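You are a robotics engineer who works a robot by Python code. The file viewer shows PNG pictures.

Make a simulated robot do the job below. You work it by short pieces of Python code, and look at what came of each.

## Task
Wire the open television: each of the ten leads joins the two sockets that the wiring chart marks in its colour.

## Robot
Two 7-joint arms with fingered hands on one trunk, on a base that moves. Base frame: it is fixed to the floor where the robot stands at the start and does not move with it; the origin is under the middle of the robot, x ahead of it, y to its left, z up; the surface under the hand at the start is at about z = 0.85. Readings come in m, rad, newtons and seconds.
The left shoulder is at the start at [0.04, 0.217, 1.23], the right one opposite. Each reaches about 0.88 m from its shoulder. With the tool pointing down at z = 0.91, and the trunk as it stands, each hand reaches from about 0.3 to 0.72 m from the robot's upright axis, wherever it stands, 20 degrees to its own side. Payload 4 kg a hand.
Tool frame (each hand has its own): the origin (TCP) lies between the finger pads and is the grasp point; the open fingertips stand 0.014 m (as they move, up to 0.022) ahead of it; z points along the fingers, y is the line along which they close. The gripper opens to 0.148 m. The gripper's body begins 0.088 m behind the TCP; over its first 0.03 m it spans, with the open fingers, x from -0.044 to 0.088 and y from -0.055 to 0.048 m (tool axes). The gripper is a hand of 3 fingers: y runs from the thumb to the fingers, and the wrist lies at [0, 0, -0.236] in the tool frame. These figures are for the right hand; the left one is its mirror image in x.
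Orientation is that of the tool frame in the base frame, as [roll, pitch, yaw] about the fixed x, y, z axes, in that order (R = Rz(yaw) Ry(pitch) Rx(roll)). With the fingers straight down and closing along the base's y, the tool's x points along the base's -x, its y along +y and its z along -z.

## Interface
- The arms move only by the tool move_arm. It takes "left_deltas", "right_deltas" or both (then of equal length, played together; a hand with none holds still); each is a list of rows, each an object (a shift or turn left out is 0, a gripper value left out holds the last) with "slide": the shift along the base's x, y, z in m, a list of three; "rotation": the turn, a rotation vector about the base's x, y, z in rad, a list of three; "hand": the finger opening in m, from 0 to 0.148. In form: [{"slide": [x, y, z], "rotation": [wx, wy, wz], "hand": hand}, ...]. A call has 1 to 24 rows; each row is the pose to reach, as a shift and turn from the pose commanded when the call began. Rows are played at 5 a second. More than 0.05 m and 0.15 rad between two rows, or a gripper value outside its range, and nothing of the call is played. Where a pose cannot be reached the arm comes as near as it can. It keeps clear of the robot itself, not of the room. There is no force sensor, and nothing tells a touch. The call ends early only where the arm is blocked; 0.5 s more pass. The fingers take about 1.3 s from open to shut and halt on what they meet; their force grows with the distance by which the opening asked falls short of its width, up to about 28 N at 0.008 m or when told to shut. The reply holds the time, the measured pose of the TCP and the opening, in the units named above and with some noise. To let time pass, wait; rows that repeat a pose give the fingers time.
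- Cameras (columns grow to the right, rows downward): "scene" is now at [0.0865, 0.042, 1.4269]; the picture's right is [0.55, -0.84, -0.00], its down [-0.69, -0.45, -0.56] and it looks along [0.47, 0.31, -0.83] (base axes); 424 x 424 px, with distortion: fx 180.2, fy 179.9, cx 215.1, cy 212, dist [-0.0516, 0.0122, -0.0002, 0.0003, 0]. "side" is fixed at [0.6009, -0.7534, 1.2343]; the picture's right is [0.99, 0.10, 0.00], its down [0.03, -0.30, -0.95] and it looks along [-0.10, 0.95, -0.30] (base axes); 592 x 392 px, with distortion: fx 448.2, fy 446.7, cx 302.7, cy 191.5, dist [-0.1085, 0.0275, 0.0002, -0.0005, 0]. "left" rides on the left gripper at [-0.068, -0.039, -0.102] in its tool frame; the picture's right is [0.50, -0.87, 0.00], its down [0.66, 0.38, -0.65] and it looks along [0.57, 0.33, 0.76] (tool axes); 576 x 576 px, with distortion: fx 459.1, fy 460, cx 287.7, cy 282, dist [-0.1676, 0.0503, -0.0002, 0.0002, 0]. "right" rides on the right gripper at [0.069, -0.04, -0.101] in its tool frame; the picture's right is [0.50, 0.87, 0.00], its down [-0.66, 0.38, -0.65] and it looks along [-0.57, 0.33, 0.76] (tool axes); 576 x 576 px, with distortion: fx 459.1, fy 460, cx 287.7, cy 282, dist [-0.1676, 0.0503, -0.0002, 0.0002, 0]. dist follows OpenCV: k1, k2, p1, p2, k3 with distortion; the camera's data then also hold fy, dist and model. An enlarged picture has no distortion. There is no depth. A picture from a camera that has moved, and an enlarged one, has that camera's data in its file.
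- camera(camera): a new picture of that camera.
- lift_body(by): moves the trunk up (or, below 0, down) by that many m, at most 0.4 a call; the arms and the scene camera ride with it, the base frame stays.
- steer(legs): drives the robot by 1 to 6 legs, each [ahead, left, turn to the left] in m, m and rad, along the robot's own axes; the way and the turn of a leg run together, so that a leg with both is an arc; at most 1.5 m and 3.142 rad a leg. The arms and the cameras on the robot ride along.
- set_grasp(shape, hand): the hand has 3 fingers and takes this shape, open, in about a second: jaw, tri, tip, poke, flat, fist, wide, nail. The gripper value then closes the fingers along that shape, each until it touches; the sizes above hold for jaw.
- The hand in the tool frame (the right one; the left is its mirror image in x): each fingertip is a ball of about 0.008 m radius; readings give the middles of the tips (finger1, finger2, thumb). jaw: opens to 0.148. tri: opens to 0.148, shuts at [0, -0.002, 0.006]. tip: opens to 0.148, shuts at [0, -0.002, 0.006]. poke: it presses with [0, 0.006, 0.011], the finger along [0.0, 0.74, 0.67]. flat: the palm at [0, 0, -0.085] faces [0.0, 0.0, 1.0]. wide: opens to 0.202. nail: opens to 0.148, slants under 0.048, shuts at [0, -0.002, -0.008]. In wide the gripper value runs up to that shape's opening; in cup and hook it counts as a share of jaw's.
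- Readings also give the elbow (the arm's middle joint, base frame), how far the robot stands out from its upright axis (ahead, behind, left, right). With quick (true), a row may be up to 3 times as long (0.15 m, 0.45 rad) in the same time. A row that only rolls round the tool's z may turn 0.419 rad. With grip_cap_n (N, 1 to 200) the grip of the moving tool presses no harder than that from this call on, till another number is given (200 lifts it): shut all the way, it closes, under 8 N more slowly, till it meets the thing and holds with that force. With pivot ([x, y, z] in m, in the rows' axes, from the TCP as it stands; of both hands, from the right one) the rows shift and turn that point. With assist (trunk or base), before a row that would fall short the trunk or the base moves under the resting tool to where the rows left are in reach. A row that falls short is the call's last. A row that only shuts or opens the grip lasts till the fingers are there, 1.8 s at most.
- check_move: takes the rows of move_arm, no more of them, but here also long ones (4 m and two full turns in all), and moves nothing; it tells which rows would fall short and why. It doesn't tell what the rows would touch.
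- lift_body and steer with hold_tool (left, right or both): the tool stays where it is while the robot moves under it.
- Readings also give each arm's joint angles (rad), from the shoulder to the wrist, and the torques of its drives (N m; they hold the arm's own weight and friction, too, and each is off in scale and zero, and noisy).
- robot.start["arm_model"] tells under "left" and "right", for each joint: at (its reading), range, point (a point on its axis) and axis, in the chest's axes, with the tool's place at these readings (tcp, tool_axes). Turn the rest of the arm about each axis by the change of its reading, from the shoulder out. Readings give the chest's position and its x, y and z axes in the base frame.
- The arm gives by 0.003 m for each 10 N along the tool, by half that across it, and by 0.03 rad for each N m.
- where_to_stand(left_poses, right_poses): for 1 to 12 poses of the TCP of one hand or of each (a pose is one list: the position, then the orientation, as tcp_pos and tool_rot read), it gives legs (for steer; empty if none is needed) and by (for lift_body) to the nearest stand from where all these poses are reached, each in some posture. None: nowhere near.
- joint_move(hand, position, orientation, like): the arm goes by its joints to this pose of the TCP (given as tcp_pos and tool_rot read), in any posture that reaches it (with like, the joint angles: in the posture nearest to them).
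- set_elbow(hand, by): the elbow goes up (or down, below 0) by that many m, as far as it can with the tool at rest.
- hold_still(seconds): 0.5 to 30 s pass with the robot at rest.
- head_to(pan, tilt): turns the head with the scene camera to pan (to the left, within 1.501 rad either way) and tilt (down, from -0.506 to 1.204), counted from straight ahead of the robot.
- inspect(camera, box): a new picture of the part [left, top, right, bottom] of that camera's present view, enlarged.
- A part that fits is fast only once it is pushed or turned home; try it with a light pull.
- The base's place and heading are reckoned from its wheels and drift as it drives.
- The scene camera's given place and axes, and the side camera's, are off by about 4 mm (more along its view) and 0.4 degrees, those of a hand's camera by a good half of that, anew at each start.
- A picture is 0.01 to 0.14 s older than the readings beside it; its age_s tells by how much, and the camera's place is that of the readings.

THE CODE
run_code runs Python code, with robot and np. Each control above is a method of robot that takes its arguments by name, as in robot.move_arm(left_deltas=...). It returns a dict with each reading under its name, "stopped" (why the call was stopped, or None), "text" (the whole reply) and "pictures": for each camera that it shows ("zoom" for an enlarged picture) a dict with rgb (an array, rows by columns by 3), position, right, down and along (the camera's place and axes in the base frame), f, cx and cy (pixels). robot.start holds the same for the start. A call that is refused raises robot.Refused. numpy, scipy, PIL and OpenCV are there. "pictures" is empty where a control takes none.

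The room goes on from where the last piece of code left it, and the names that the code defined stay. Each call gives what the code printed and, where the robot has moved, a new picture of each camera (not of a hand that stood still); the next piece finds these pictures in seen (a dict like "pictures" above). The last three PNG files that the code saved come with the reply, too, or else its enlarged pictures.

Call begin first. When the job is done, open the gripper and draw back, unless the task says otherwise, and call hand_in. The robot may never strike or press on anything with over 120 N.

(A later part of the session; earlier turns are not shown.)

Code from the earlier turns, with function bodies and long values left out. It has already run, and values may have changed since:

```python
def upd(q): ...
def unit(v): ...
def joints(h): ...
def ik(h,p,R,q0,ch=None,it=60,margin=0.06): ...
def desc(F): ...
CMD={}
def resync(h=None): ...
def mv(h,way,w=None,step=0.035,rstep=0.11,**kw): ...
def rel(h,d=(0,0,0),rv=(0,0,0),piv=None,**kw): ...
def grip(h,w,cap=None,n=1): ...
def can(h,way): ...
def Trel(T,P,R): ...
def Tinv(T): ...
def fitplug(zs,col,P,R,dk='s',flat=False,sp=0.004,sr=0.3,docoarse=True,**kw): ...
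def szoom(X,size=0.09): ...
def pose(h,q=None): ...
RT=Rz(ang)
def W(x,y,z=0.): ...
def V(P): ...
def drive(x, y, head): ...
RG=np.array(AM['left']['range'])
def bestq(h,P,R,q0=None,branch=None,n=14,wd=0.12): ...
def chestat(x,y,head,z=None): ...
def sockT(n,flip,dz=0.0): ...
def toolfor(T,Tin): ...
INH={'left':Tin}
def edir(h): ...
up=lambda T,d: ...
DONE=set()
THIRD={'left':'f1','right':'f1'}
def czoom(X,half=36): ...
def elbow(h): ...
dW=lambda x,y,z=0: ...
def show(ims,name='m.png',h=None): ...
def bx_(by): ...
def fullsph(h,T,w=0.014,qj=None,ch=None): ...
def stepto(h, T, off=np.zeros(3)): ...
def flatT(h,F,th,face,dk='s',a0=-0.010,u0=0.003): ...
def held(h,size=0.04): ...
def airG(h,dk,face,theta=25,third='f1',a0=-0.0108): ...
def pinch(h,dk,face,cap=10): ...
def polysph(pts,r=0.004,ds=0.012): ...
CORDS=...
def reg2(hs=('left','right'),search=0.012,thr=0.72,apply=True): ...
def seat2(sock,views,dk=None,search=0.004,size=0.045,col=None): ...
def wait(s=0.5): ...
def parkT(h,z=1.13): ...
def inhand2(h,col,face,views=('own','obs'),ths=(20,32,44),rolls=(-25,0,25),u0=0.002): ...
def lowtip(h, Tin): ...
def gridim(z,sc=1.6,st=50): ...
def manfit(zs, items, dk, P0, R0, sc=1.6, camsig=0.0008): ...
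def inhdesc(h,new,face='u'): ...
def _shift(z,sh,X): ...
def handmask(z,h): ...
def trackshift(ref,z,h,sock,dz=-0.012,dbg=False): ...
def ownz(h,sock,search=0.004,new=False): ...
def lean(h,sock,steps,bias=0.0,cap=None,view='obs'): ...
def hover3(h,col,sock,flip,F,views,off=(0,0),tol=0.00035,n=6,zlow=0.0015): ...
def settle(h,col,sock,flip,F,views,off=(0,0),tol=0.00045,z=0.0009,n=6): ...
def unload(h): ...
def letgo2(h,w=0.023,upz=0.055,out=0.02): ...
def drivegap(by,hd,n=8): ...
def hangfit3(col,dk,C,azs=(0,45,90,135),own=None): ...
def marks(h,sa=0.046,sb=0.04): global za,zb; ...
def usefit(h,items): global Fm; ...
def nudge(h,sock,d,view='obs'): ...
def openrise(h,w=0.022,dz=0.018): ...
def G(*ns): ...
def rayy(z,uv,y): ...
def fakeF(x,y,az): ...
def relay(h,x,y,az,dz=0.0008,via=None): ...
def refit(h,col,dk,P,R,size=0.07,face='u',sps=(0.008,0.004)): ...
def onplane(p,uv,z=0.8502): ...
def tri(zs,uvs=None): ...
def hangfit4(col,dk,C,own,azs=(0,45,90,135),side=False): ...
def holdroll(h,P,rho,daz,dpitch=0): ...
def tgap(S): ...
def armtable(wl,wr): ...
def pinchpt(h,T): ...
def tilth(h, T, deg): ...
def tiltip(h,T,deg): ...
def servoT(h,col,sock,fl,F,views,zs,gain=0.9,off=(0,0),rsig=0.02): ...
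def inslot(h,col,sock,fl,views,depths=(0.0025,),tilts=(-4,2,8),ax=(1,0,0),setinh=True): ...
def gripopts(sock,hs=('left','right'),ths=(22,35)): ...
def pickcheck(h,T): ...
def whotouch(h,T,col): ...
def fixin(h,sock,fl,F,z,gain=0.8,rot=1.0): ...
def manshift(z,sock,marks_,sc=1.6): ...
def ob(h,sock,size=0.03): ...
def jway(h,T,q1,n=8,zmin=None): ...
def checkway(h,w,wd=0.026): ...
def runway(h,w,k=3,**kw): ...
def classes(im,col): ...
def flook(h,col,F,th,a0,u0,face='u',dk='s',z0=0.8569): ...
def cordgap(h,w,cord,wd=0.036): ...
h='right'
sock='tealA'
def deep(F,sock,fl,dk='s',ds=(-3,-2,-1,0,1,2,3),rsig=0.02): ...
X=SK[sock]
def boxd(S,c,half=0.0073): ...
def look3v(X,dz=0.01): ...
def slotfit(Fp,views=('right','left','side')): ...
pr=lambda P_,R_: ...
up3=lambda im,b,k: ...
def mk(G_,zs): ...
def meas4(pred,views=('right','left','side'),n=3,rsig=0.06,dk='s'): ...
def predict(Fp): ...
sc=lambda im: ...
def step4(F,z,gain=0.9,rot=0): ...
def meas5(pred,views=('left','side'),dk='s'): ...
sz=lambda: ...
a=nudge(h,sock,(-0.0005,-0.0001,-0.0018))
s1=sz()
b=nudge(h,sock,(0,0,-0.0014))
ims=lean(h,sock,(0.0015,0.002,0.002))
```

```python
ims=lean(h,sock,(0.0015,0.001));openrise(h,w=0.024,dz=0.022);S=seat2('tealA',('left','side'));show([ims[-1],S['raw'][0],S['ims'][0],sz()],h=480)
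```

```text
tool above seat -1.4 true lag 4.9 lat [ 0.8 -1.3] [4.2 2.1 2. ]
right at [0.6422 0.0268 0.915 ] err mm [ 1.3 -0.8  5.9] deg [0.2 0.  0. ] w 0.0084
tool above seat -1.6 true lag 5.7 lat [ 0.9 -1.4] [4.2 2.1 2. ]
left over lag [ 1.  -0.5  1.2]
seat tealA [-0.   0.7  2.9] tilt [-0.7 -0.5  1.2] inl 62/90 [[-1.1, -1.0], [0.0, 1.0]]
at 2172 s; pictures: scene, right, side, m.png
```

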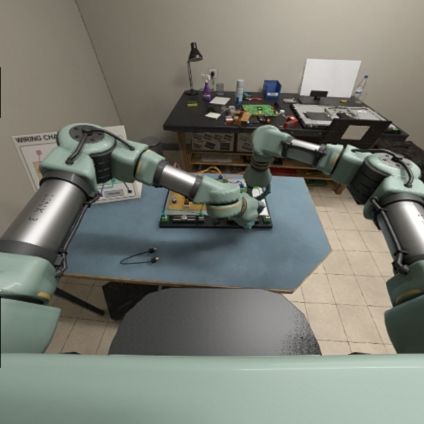

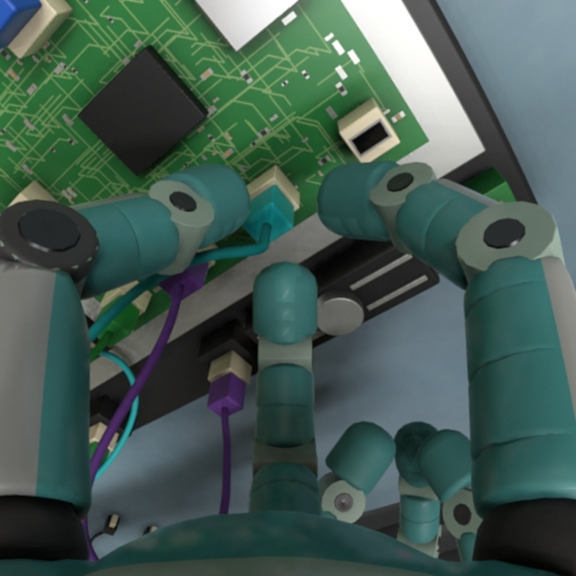

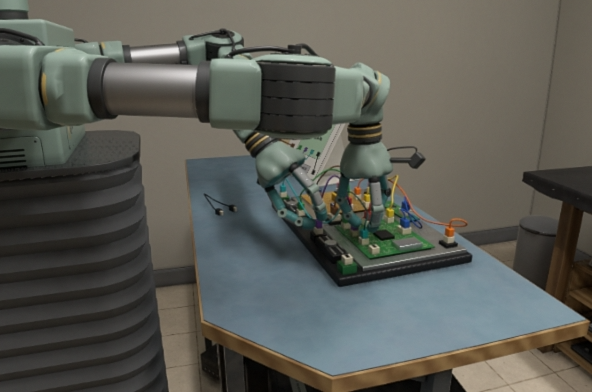

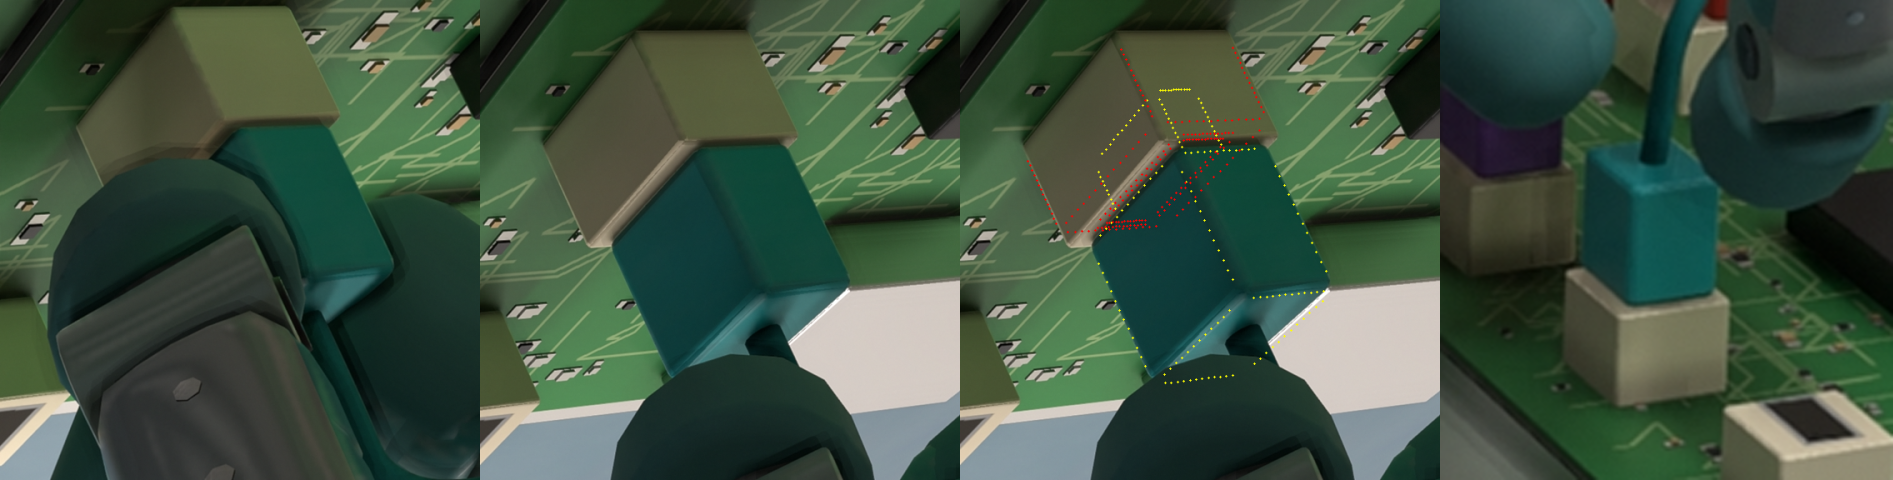

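```python
DONE.add('tealA');grip(h,0.03,cap=6);wait(0.6);resync();P0,R0=CMD['right']
w=[(P0+dW(0,-0.004,0.02),R0),(P0+dW(0,-0.015,0.05),R0),(P0+dW(0,-0.04,0.11),R0)];checkway('right',w,0.03);print(can('right',w)[0]);mv('right',w,step=0.012,verbose=False);wait(0.3)
P0,R0=CMD['left'];w=[(P0+dW(-0.015,0.01,0.05),R0),(P0+dW(-0.02,0.05,0.14),R0)];checkway('left',w,0.014);print(can('left',w)[0]);mv('left',w,step=0.02,verbose=False);wait(0.3)
show([szoom(W(0.57,-0.2,0.93),0.15)['rgb']],h=600)
```

```text
table 0.185 tv 0.044 cords 0.030 chart 0.470 other 0.031 margin 0.60 j6 1.83 ok 1 [ 1.72  0.49 -1.59  1.32  2.26 -1.98 -2.05]
True
table 0.160 tv 0.088 cords 0.046 chart 0.366 other 0.069 margin 0.31 j6 1.04 ok 1 [ 1.99  0.32 -1.84  2.08 -2.27  1.04  2.52]
True
at 2179 s; pictures: scene, right, left, side, m.png
```

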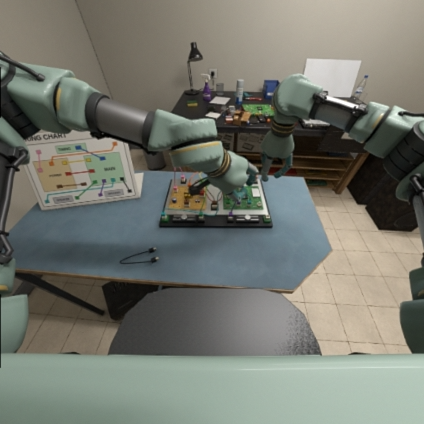

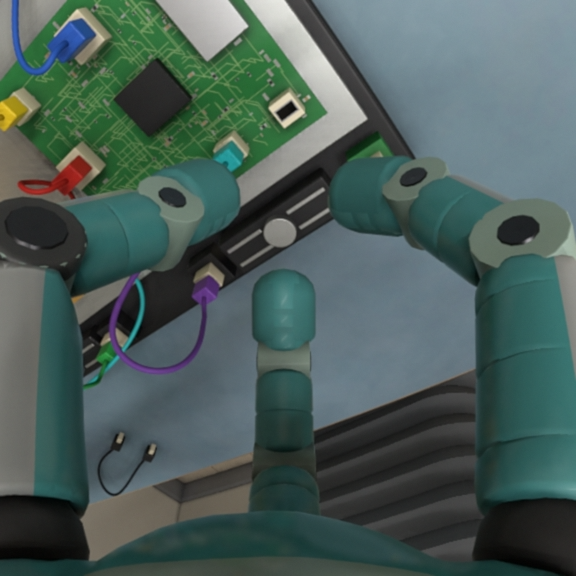

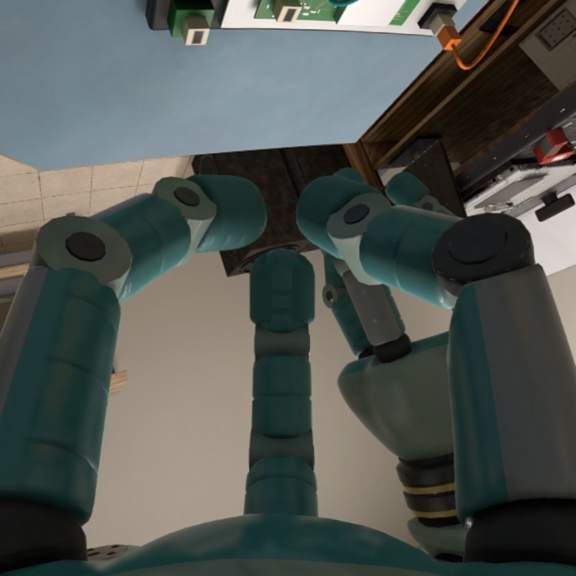

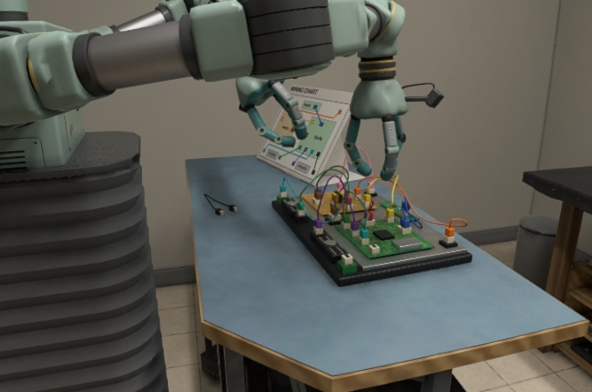

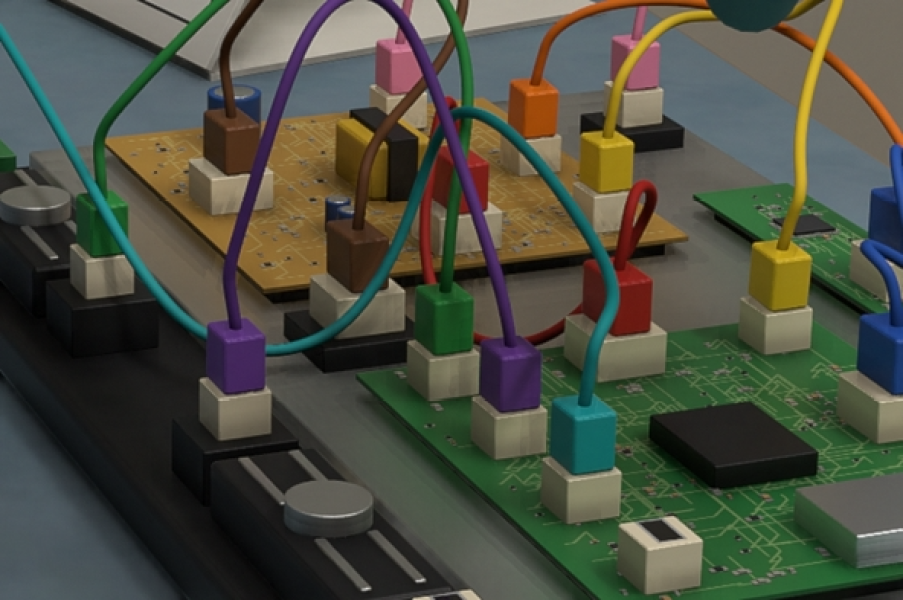

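```python
CORDS['teal']=polysph([(0.528,0.0896,0.917),(0.528,0.0896,0.935),(0.522,0.04,0.93),(0.52,-0.05,0.915),(0.53,-0.105,0.90),(0.57,-0.115,0.93),(0.595,-0.15,0.965),(0.605,-0.2,0.96),(0.598,-0.235,0.945),(0.591,-0.2365,0.92)])
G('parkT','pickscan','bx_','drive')
for hh in('right','left'):
    T=parkT(hh,1.13);c,q1=bestq(hh,*T);w=jway(hh,T,q1,n=8);g=checkway(hh,w,0.02)
    if g[:5].min()>0.03 and g[5]>0.12:print(hh,runway(hh,w,k=4))
zc=czoom(W(0.39,0.14,0.857),36);zs_=szoom(W(0.39,0.13,0.857),0.1);show([zc['rgb'],zs_['rgb']],h=600)
```

```text
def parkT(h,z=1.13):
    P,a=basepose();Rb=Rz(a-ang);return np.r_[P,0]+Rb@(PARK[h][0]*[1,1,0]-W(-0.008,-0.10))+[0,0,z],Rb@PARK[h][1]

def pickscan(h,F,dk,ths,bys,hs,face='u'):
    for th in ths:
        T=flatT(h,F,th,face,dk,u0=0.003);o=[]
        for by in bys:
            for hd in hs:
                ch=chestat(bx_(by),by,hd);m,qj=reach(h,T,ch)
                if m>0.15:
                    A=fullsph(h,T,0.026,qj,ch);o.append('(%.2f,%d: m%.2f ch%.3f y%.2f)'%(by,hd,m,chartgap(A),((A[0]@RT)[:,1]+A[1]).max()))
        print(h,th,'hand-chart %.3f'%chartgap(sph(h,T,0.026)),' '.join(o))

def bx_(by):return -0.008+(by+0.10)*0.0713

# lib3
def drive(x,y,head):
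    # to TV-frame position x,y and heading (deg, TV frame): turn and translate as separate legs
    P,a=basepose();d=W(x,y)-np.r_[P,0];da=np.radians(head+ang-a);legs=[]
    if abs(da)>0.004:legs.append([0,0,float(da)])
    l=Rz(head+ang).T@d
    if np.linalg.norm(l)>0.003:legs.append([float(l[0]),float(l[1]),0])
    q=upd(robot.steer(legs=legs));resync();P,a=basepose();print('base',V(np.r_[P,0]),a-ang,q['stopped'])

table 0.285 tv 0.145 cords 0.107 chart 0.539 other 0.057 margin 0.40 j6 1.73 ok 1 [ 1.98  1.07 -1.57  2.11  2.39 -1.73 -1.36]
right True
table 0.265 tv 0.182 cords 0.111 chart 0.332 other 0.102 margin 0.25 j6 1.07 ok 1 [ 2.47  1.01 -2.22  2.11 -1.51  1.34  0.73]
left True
at 2187 s; pictures: scene, right, left, side, m.png
```

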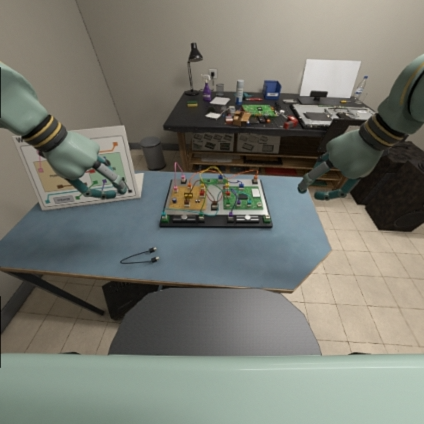

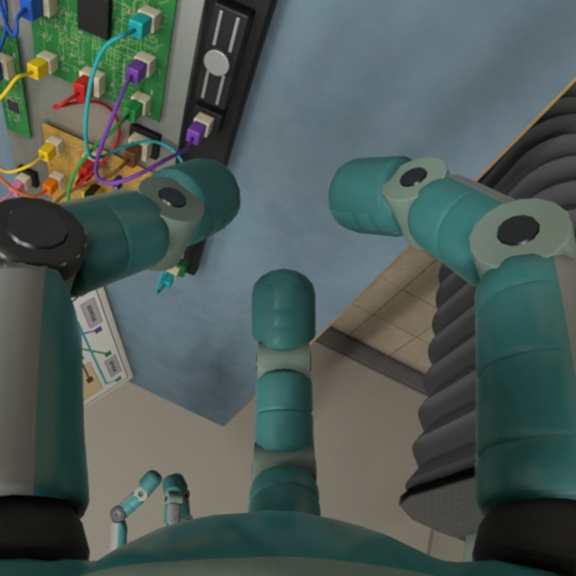

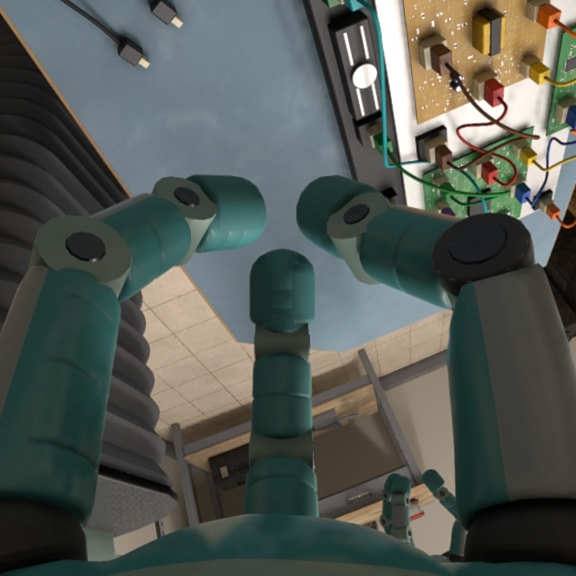

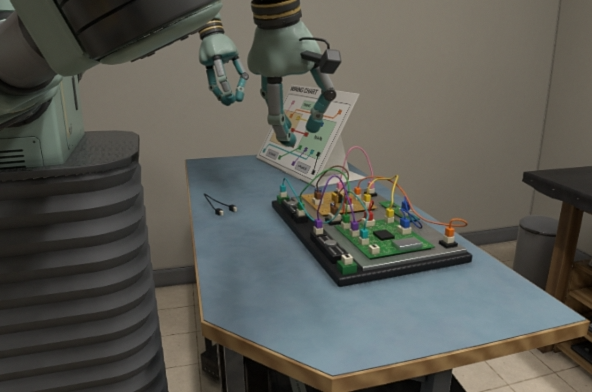

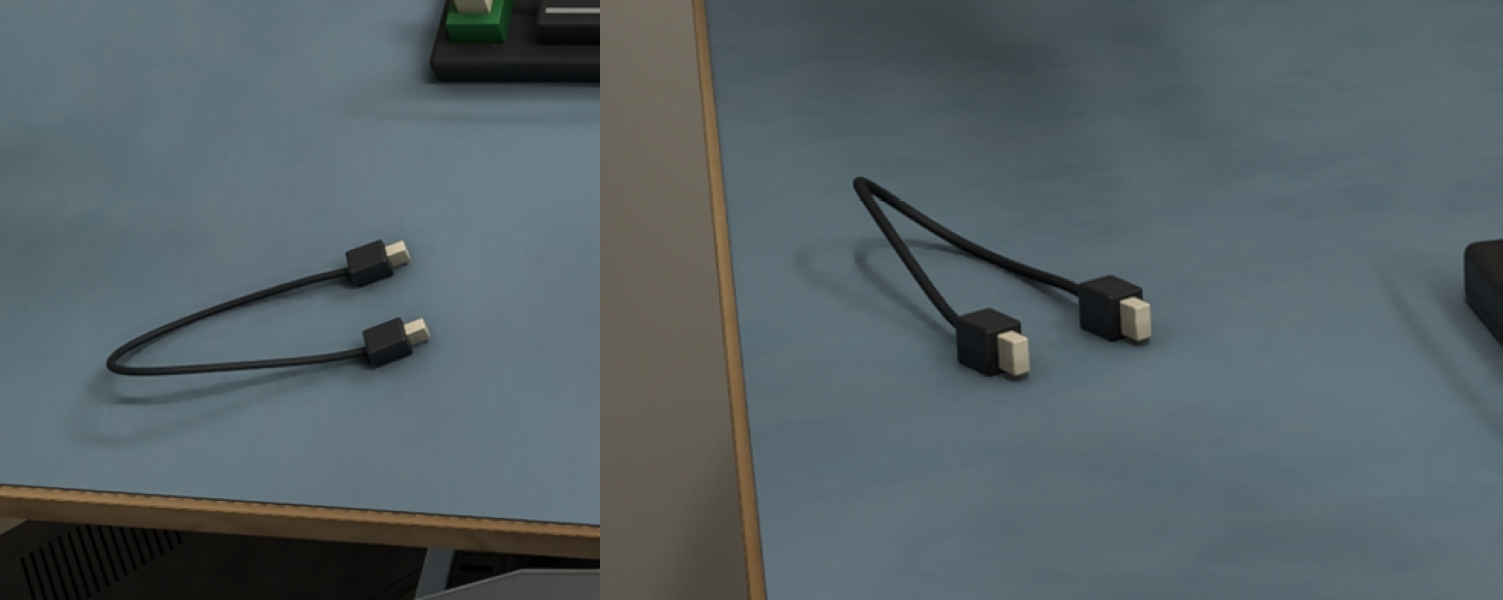

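```python
z0=0.8567;pr=lambda P,R:np.r_[(P[2]-z0)/0.0005,R[2,0]/0.03,R[2,2]/0.05]
FB=[]
for x,y in((0.408,0.116),(0.372,0.10)):
    F=fakeF(x,y,290);zs=[czoom(F['P'],20),szoom(F['P'],0.04)]
    F=max([fitplug(zs,'black',F['P'],F['R'],'s',sp=s,sr=0.15,prior=pr,camsig=0.002) for s in(0.006,0.003)],key=lambda f:f['inl']);print(desc(F),V(F['P']),np.degrees(np.arctan2(*(RT.T@F['R'][:,0])[[1,0]]))%360);FB.append(F)
show(FB[0]['ims']+FB[1]['ims'],h=350)
F=FB[0];T=flatT('left',F,33,'u','s',-0.012,0.0024);pickcheck('left',T)
```

```text
P [0.3236 0.2713 0.8569] az -41.1 el -0.6 u [-0.003 -0.018  1.   ] inl 137/285 med 0.157 [0.4073 0.1115 0.8569] 294.2221911676361
P [0.2973 0.2412 0.8569] az -40.8 el -0.5 u [-0.001 -0.016  1.   ] inl 147/286 med 0.145 [0.3709 0.0951 0.8569] 294.53729227759095
True (True, 'every row is in reach')
True [ 2.28  1.05 -2.19  2.   -1.34  1.31  1.2 ] arm-table 0.279 tv 0.189 cords 0.169 chart 0.304
True [ 2.13  1.15 -2.21  1.97 -1.15  1.13  1.7 ] arm-table 0.229 tv 0.154 cords 0.140 chart 0.267
True [ 1.98  1.27 -2.26  2.03 -0.96  0.81  2.23] arm-table 0.190 tv 0.120 cords 0.112 chart 0.246
True [ 1.89  1.35 -2.39  2.16 -0.8   0.35  2.85] arm-table 0.133 tv 0.094 cords 0.106 chart 0.255
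True [ 1.52  1.31 -2.17  2.06 -0.58  0.28  2.55] arm-table 0.062 tv 0.080 cords 0.108 chart 0.237
True [ 1.33  1.28 -2.05  2.01 -0.49  0.27  2.4 ] arm-table 0.028 tv 0.080 cords 0.112 chart 0.230
at 2187 s; pictures: scene, side, m.png
```

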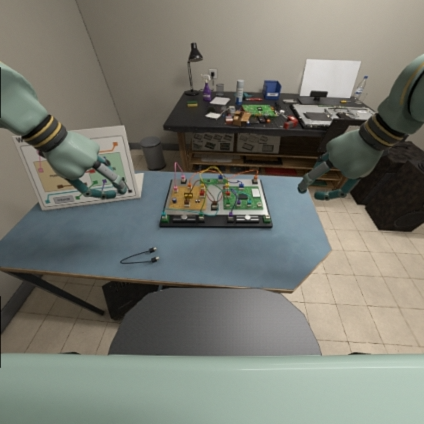

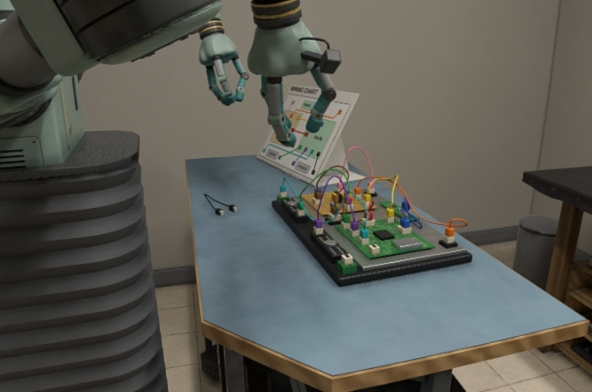

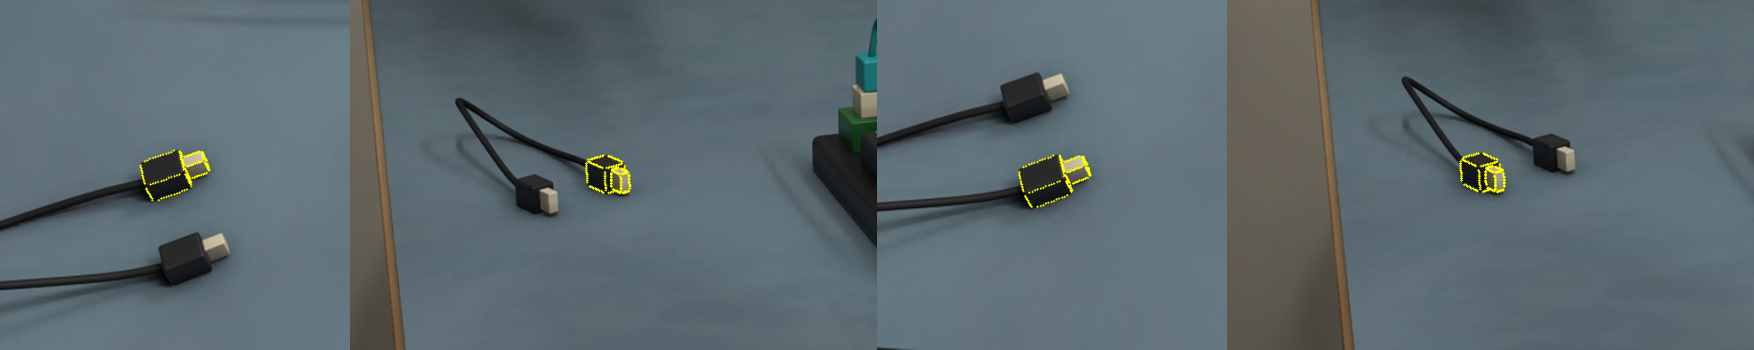

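```python
for by in(0.1,0.0,-0.1,-0.2,-0.28):
    ch=chestat(bx_(by),by,0);o=[]
    for q0 in ([1.33,1.28,-2.05,2.0,-0.49,0.5,2.4],[1.0,0.9,-1.3,2.0,-1.2,0.9,1.9],[0.8,0.7,-0.9,1.8,-1.5,1.0,1.5]):
        q,ok=ik('left',*T,np.array(q0),ch,it=60)
        if ok:A=fullsph('left',T,0.026,q,ch);o.append('%s tab %.3f'%(q.round(2),tgap((A[0][27:],A[1][27:]))))
    print(by,*o,sep='\n   ')
```

```text
0.1
   [ 1.44  0.72 -2.27  2.23 -0.21 -0.57  2.8 ] tab 0.036
   [ 1.49  0.68 -2.35  2.23 -0.3  -0.6   2.94] tab 0.030
0.0
   [ 1.44  1.03 -2.23  2.17 -0.43 -0.18  2.68] tab 0.030
   [ 1.5   1.01 -2.32  2.17 -0.66 -0.21  2.94] tab 0.026
   [ 0.02  0.37  0.01  2.17 -2.49  1.73  2.93] tab 0.046
-0.1
   [ 1.32  1.28 -2.04  2.01 -0.5   0.27  2.42] tab 0.028
   [ 0.81  1.3  -1.42  2.01 -1.07  0.41  2.86] tab 0.046
   [ 0.61  1.29 -1.16  2.   -1.21  0.48  2.94] tab 0.046
-0.2
   [ 1.29  1.39 -1.97  1.75 -0.46  0.68  2.12] tab 0.022
   [ 0.66  1.39 -1.23  1.75 -0.76  0.75  2.32] tab 0.037
   [ 0.22  1.32 -0.67  1.75 -1.02  0.85  2.47] tab 0.046
-0.28
   [ 1.29  1.4  -1.97  1.47 -0.48  1.    1.91] tab 0.020
   [ 0.66  1.4  -1.21  1.47 -0.72  1.06  2.06] tab 0.034
   [ 0.22  1.33 -0.62  1.47 -0.97  1.15  2.19] tab 0.046
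at 2187 s; pictures: none, as the robot has not moved
```

```python
TA=toolfor(sockT('blackA',0),Tinv(airG('right','s','u',22)));TA=TA if (RT.T@TA[1][:,2])[1]>0 else toolfor(sockT('blackA',1),Tinv(airG('right','s','u',22)))
TB=toolfor(sockT('blackB',0),Tinv(airG('left','s','u',31)));TB=TB if (RT.T@TB[1][:,2])[1]<0 else toolfor(sockT('blackB',1),Tinv(airG('left','s','u',31)))
for by in(-0.15,-0.2,-0.25,-0.3):
    ch=chestat(bx_(by),by,0)
    qa,oa=ik('right',*TA,np.array([1.4,0.5,-1.4,1.2,2.1,-1.6,-2.3]),ch,it=60);qb,ob_=ik('left',*TB,np.array([1.8,0.4,-1.9,1.6,-1.6,1.1,0.5]),ch,it=60)
    print(by,oa,qa.round(2),ob_,qb.round(2))
print(RG.round(2).tolist());gripopts('blackA',hs=('right',),ths=(10,22));gripopts('blackB',hs=('left',),ths=(31,));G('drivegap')
```

```text
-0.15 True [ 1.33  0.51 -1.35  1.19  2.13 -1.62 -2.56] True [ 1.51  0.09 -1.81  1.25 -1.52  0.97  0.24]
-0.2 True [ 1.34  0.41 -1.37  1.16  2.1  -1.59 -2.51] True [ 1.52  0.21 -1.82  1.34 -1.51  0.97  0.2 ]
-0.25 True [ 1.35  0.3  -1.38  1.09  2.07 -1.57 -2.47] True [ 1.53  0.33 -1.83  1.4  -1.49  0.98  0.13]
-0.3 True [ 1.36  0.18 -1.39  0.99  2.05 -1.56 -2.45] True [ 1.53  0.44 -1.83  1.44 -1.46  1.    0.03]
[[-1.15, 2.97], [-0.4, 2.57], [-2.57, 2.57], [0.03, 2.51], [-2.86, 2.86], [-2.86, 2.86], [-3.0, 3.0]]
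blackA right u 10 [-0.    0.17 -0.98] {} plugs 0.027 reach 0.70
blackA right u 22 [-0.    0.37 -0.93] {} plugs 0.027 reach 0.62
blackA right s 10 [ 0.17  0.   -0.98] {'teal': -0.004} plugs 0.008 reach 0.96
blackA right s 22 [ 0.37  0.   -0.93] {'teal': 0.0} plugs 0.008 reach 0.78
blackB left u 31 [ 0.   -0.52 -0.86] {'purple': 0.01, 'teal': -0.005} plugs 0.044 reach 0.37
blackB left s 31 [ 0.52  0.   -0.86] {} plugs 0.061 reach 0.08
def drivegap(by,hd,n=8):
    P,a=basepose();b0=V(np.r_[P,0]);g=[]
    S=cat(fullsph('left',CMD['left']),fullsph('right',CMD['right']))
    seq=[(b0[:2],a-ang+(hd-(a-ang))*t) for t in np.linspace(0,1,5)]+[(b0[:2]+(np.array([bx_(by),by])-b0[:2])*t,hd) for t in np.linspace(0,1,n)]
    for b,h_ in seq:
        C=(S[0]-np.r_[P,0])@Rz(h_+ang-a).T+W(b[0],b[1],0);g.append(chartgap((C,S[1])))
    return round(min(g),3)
at 2187 s; pictures: none, as the robot has not moved
```

```python
by=-0.22;print(drivegap(by,0));drive(bx_(by),by,0);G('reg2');reg2()
F=FB[0];zs=[czoom(F['P'],20),szoom(F['P'],0.04)]
F=max([fitplug(zs,'black',F['P'],F['R'],'s',sp=s,sr=0.1,prior=pr,camsig=0.002) for s in(0.004,0.002)],key=lambda f:f['inl']);print(desc(F),V(F['P']));show(F['ims'],h=350)
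T=flatT('left',F,33,'u','s',-0.012,0.0024);Tu=up(T,0.10);q1,ok=ik('left',*Tu,np.array([1.6,1.35,-2.0,1.8,-0.6,0.7,2.3]),it=60);print(ok,q1);w=jway('left',Tu,q1,n=8);checkway('left',w);checkway('left',w+[up(T,0.05),up(T,0.028)])
```

```text
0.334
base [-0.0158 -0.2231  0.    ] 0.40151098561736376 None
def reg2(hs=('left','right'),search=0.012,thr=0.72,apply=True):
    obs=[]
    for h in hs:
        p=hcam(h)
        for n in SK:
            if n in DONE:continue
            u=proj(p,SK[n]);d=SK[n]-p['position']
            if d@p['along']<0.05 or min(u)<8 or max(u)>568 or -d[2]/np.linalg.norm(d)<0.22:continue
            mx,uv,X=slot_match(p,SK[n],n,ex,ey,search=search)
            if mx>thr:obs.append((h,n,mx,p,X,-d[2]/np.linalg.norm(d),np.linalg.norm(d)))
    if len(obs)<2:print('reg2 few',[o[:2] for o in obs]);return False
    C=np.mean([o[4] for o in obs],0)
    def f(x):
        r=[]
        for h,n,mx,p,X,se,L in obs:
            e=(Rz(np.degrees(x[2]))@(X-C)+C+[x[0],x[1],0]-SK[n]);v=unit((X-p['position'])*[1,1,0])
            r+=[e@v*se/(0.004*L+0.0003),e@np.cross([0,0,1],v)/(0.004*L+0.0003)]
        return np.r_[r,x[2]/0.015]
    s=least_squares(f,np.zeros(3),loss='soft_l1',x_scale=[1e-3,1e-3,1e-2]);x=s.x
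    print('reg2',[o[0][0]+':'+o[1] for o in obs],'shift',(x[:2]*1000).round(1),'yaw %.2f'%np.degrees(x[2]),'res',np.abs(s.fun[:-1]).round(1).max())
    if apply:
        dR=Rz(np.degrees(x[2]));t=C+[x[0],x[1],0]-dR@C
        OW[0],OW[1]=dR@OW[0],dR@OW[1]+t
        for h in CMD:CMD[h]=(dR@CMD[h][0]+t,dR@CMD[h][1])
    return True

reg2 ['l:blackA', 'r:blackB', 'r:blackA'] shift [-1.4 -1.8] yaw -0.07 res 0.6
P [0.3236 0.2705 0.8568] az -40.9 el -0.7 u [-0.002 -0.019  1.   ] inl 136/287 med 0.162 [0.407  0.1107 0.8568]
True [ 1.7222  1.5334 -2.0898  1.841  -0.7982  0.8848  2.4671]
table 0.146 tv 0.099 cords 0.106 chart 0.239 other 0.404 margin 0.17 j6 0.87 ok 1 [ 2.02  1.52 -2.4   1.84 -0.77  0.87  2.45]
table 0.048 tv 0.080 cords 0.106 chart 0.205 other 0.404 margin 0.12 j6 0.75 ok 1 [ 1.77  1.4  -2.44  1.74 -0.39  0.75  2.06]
at 2189 s; pictures: scene, right, left, side, m.png
```

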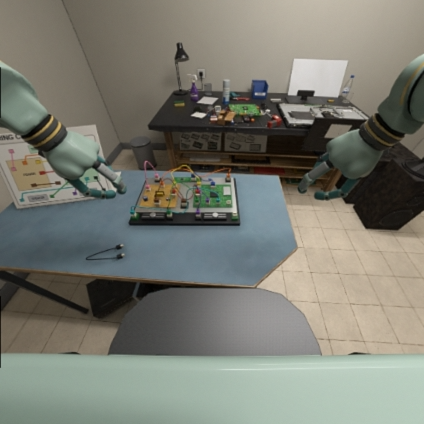

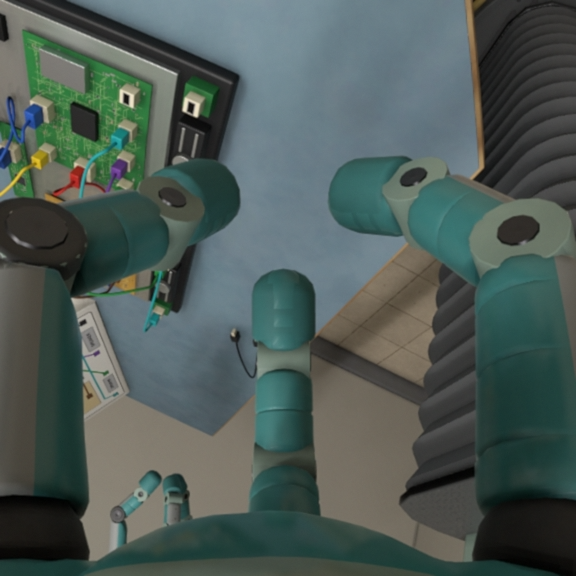

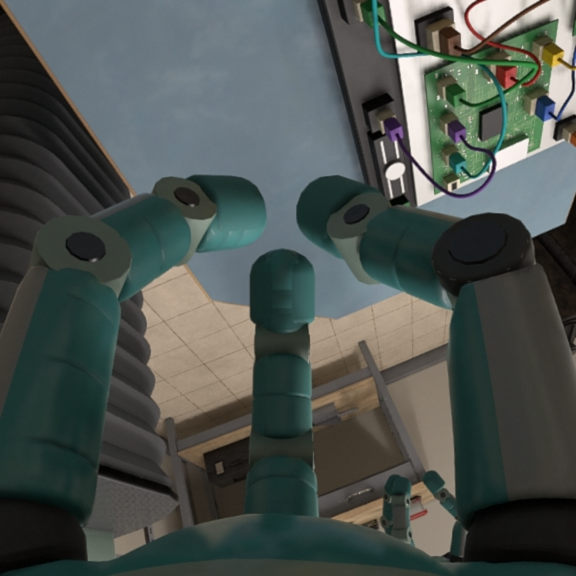

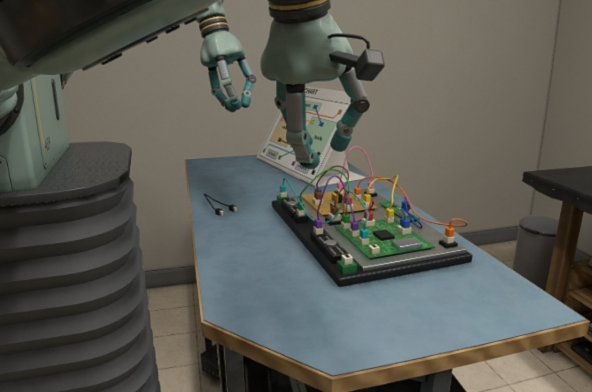

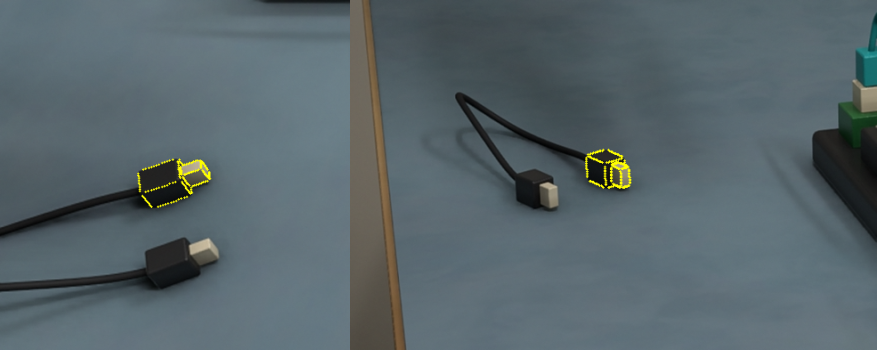

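```python
h='left';grip(h,0.026,cap=10);print(runway(h,w,k=4));print(joints(h),elbow(h))
upd(robot.set_elbow(hand=h,by=-0.10));resync(h);print(joints(h),elbow(h));checkway(h,[up(T,0.05),up(T,0.028),T])
```

```text
True
[ 1.866  1.543 -2.229  1.852 -0.803  0.887  2.477] [0.0593 0.3573 1.1958]
[ 1.864  1.541 -2.229  1.852 -0.803  0.885  2.475] [0.0623 0.3552 1.1978]
table 0.014 tv 0.080 cords 0.106 chart 0.198 other 0.522 margin 0.27 j6 0.75 ok 1 [ 1.55  1.37 -2.28  1.68 -0.33  0.75  1.96]
at 2200 s; pictures: scene, left, side
```

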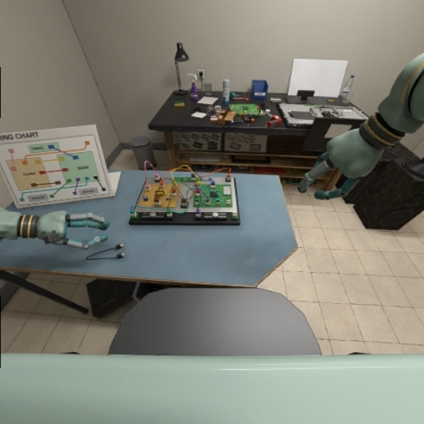

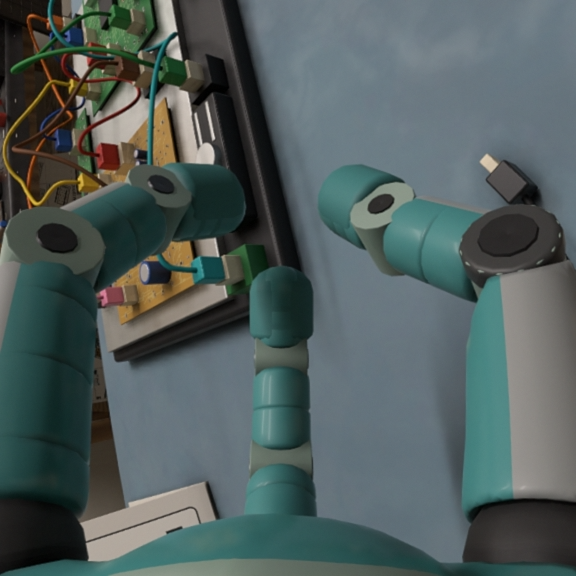

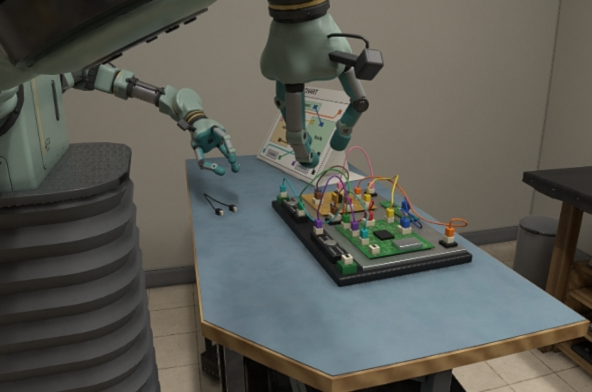

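```python
r=robot.set_elbow(hand=h,by=-0.05);upd(r);print(r['text'][:400]);resync(h);print(joints(h),elbow(h))
for th in(33,36):
    Tt=flatT('left',F,th,'u','s',-0.012,0.0024);checkway(h,[up(Tt,0.05),up(Tt,0.028),Tt])
```

```text
clock: 2204.1
left_tcp_pos: [0.3127, 0.2826, 0.9684]
left_tool_rot: [2.49, 0.818, 1.64]
left_width: 0.0252
left_shape: jaw
left_fingertips: [[-0.0181, 0.0098, 0.0054], [0.0183, 0.0113, 0.0061], [0.0004, -0.021, 0.0061]]
left_joint angles: [1.864, 1.541, -2.229, 1.852, -0.803, 0.885, 2.475]
left_joint torques: [7.39, -4.13, 7.16, -0.01, 0.45, 0.21, 0.06]
left_elbow: [-0.0943, 0.3444, 1.1978]
right_
[ 1.864  1.541 -2.229  1.852 -0.803  0.885  2.475] [0.0623 0.3552 1.1978]
table 0.014 tv 0.080 cords 0.106 chart 0.198 other 0.522 margin 0.27 j6 0.75 ok 1 [ 1.55  1.37 -2.28  1.68 -0.33  0.75  1.96]
table 0.028 tv 0.080 cords 0.106 chart 0.199 other 0.522 margin 0.27 j6 0.70 ok 1 [ 1.58  1.38 -2.28  1.71 -0.44  0.7   2.1 ]
at 2204 s; pictures: scene, side
```

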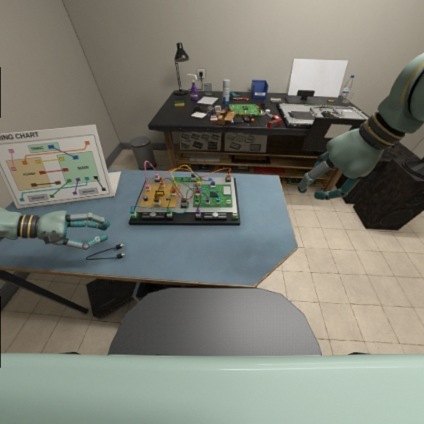

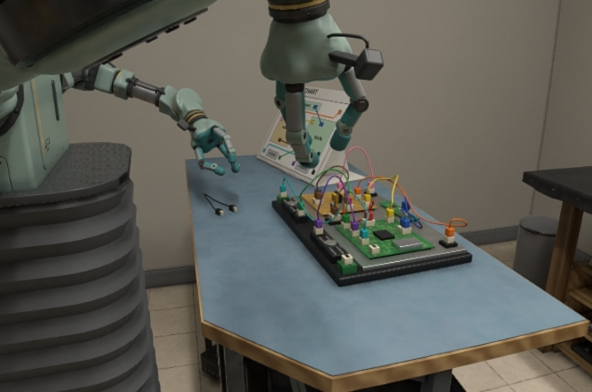

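```python
TH=34;T=flatT(h,F,TH,'u','s',-0.012,0.0024);a_=unit(F['R'][:,0]*[1,1,0])
mv(h,[up(T,0.05),(T[0]+[0,0,0.014]-0.005*a_,T[1])],step=0.015);wait(0.5)
F=refit(h,'black','s',F['P'],F['R'],size=0.055,sps=(0.004,0.002));show(F['ims']+[szoom(F['P'],0.08)['rgb']],h=500)
```

```text
left at [0.3129 0.2818 0.8839] err mm [ 2.5 -0.1  0.7] deg [ 0.   0.2 -0. ] w 0.0252
P [0.3277 0.2699 0.8559] az -41.8 el -0.4 u [0.015 0.005 1.   ] inl 72/77 med 0.032 [0.4104 0.1084 0.8559] TV az 293.57368465899157
at 2207 s; pictures: scene, left, side, m.png
```

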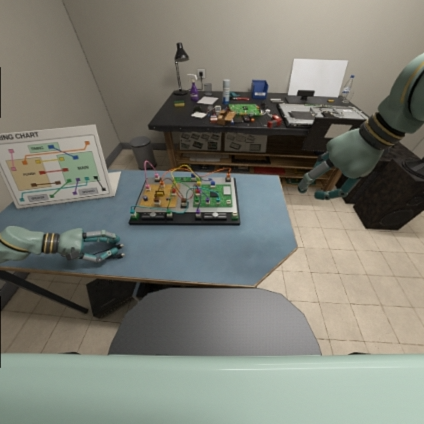

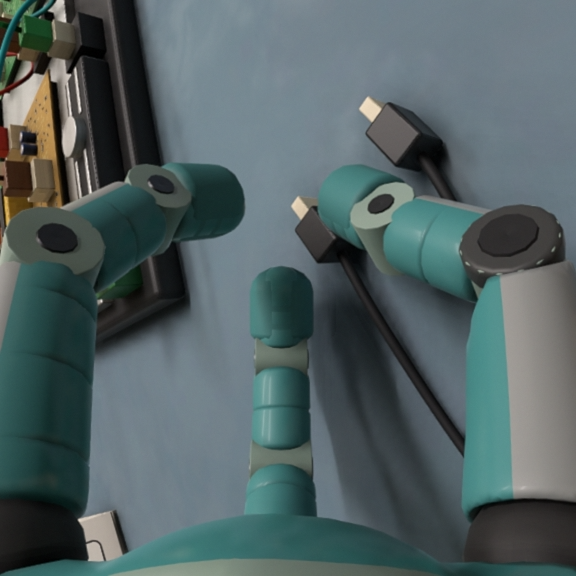

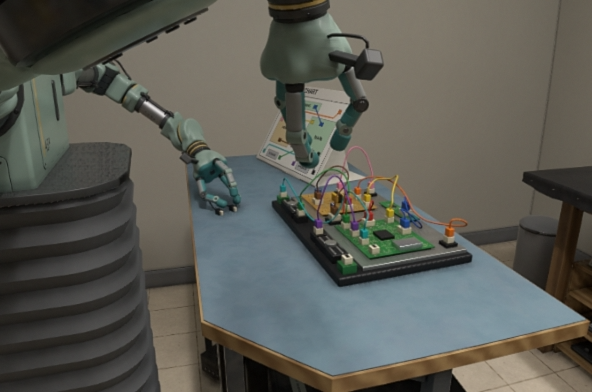

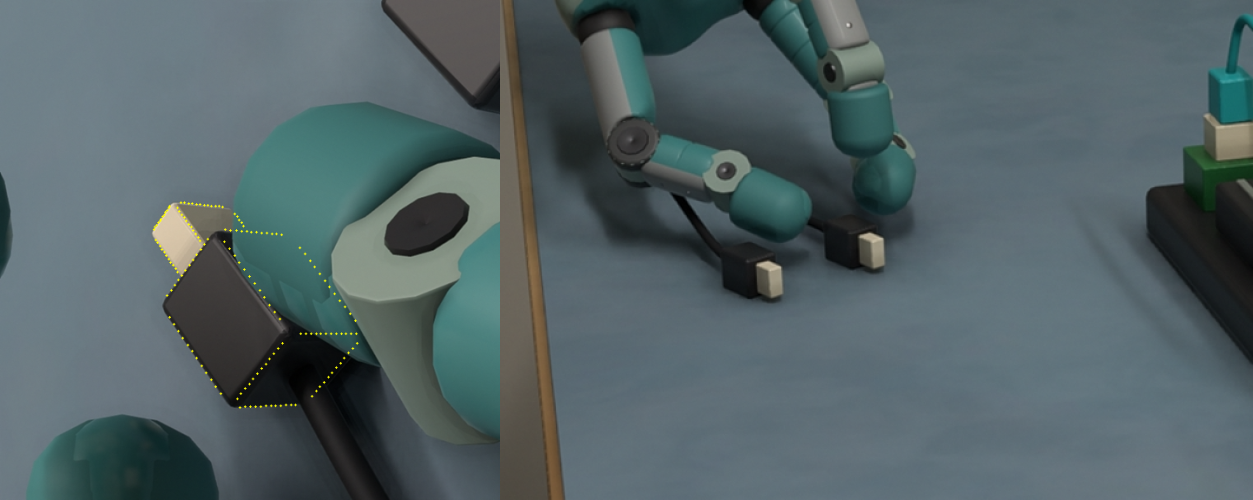

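```python
T=flatT(h,F,TH,'u','s',-0.012,0.0024);stepto(h,T,np.array([0,0,0.006])-0.002*a_);F=flook(h,'black',F,TH,-0.012,0.0024,z0=0.8567)
T=flatT(h,F,TH,'u','s',-0.012,0.0024);stepto(h,T,np.array([0,0,0.0015]));F=flook(h,'black',F,TH,-0.012,0.0024,z0=0.8567);show(F['ims']+[szoom(F['P'],0.05)['rgb']],h=500)
```

```text
P [0.3281 0.2707 0.8555] az -42.0 el -0.3 u [0.014 0.008 1.   ] inl 76/86 med 0.039 err(a,u,s) [ 2.8 -5.5 -1.2] rot [-0.2  0.3 -0. ] lag [ 0.7  0.3 -0.3] tips z [np.float64(37.3), np.float64(11.5), np.float64(10.8)]
  tips in plug [[0.6, 32.0, 2.2], [-15.9, 6.4, -17.8], [-16.3, 5.1, 19.1]]
P [0.3269 0.2714 0.855 ] az -41.0 el -0.7 u [ 0.011 -0.004  1.   ] inl 79/89 med 0.067 err(a,u,s) [-1.5 -4.2  0.6] rot [ 0.2 -0.2  1. ] lag [0.8 0.3 1.5] tips z [np.float64(35.5), np.float64(9.5), np.float64(9.2)]
  tips in plug [[4.7, 30.8, 0.2], [-11.3, 4.7, -19.5], [-12.3, 4.1, 17.4]]
at 2209 s; pictures: scene, left, side, m.png
```

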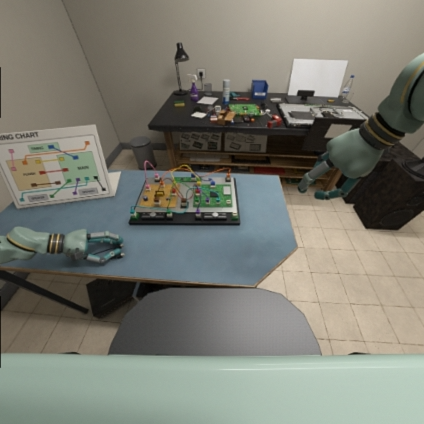

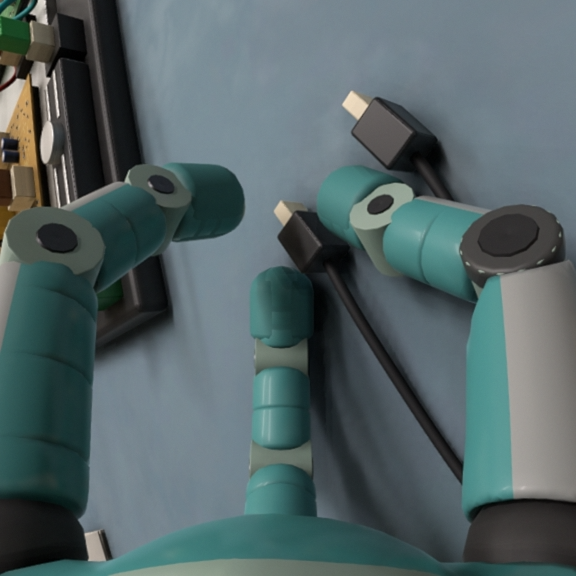

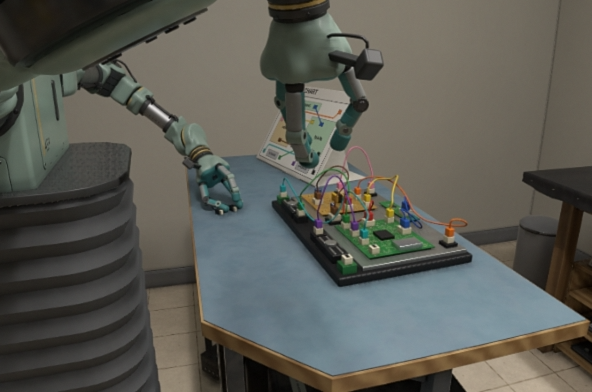

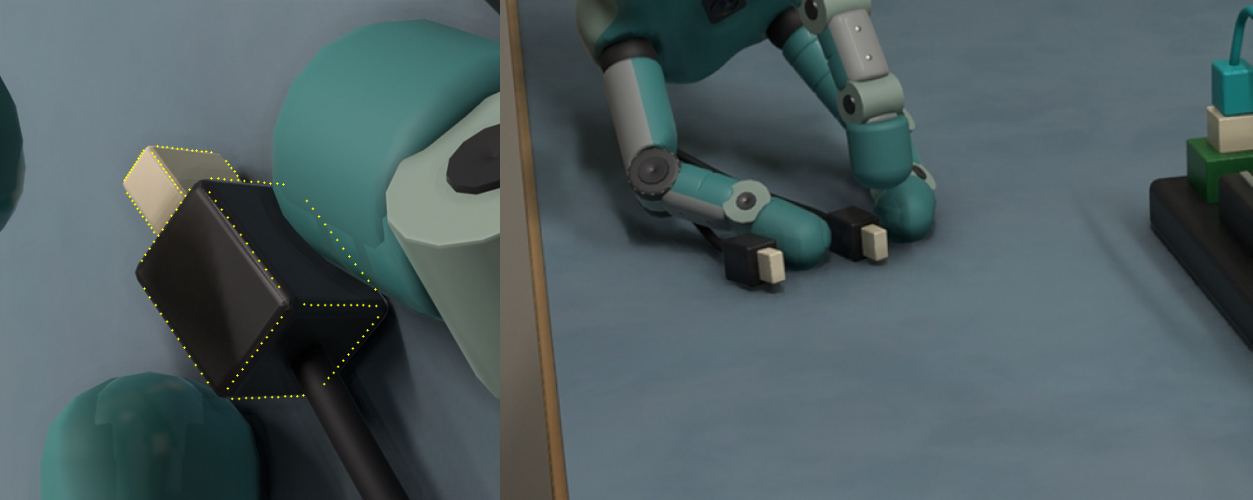

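```python
mv(h,[(CMD[h][0]+F['R']@np.array([-0.001,-0.0013,0.0007]),CMD[h][1])],step=0.003,verbose=False,blend=0);wait(0.4)
F=flook(h,'black',F,TH,-0.012,0.0024,z0=0.8567)
pinch(h,'s','u',10);THIRD[h]='f1';T0=pose(h);INH[h]=Trel(T0,F['P'],F['R'])
if INH[h][1][:,1]@edir(h)<0:INH[h]=(INH[h][0],INH[h][1]@np.diag([1,-1,-1.]))
print(lowtip(h,INH[h]));a=held(h)
rel(h,(0,0,0.03),step=0.012,verbose=False);wait(0.5)
Fi=inhand2(h,'black','u',views=('own','side'),ths=(25,33,41),rolls=(-12,0,12));show([a]+Fi['ims'],h=500);print(lowtip(h,Fi['new']))
```

```text
P [0.3263 0.2711 0.8566] az -41.3 el -0.4 u [-0.024 -0.038  0.999] inl 77/88 med 0.078 err(a,u,s) [-1.2 -1.7 -0.6] rot [ 0.2 -0.1  0.5] lag [ 0.3 -0.9  1.8] tips z [np.float64(34.6), np.float64(8.6), np.float64(9.6)]
  tips in plug [[4.5, 28.2, 0.1], [-11.8, 1.3, -18.3], [-12.1, 3.9, 17.5]]
[ -4.7   2.8   3.1  11.9   8.1   5.5   0.2 -13.4   6.5] 0.0107
[[ -6.6  16.2   0.2]
 [-11.    4.5 -12.2]
 [-10.8   4.6  12.3]]
[88, 88, 88, 87, 86, 86] vs nominal30: dP(a,u,s) [-0.   1.3 -0.7] dR [ 6.9 -3.4  1.2] theta 31
[[ -6.3  12.8  -1. ]
 [-10.7   1.1 -12. ]
 [ -9.    2.   12.1]]
at 2216 s; pictures: scene, left, side, m.png
```

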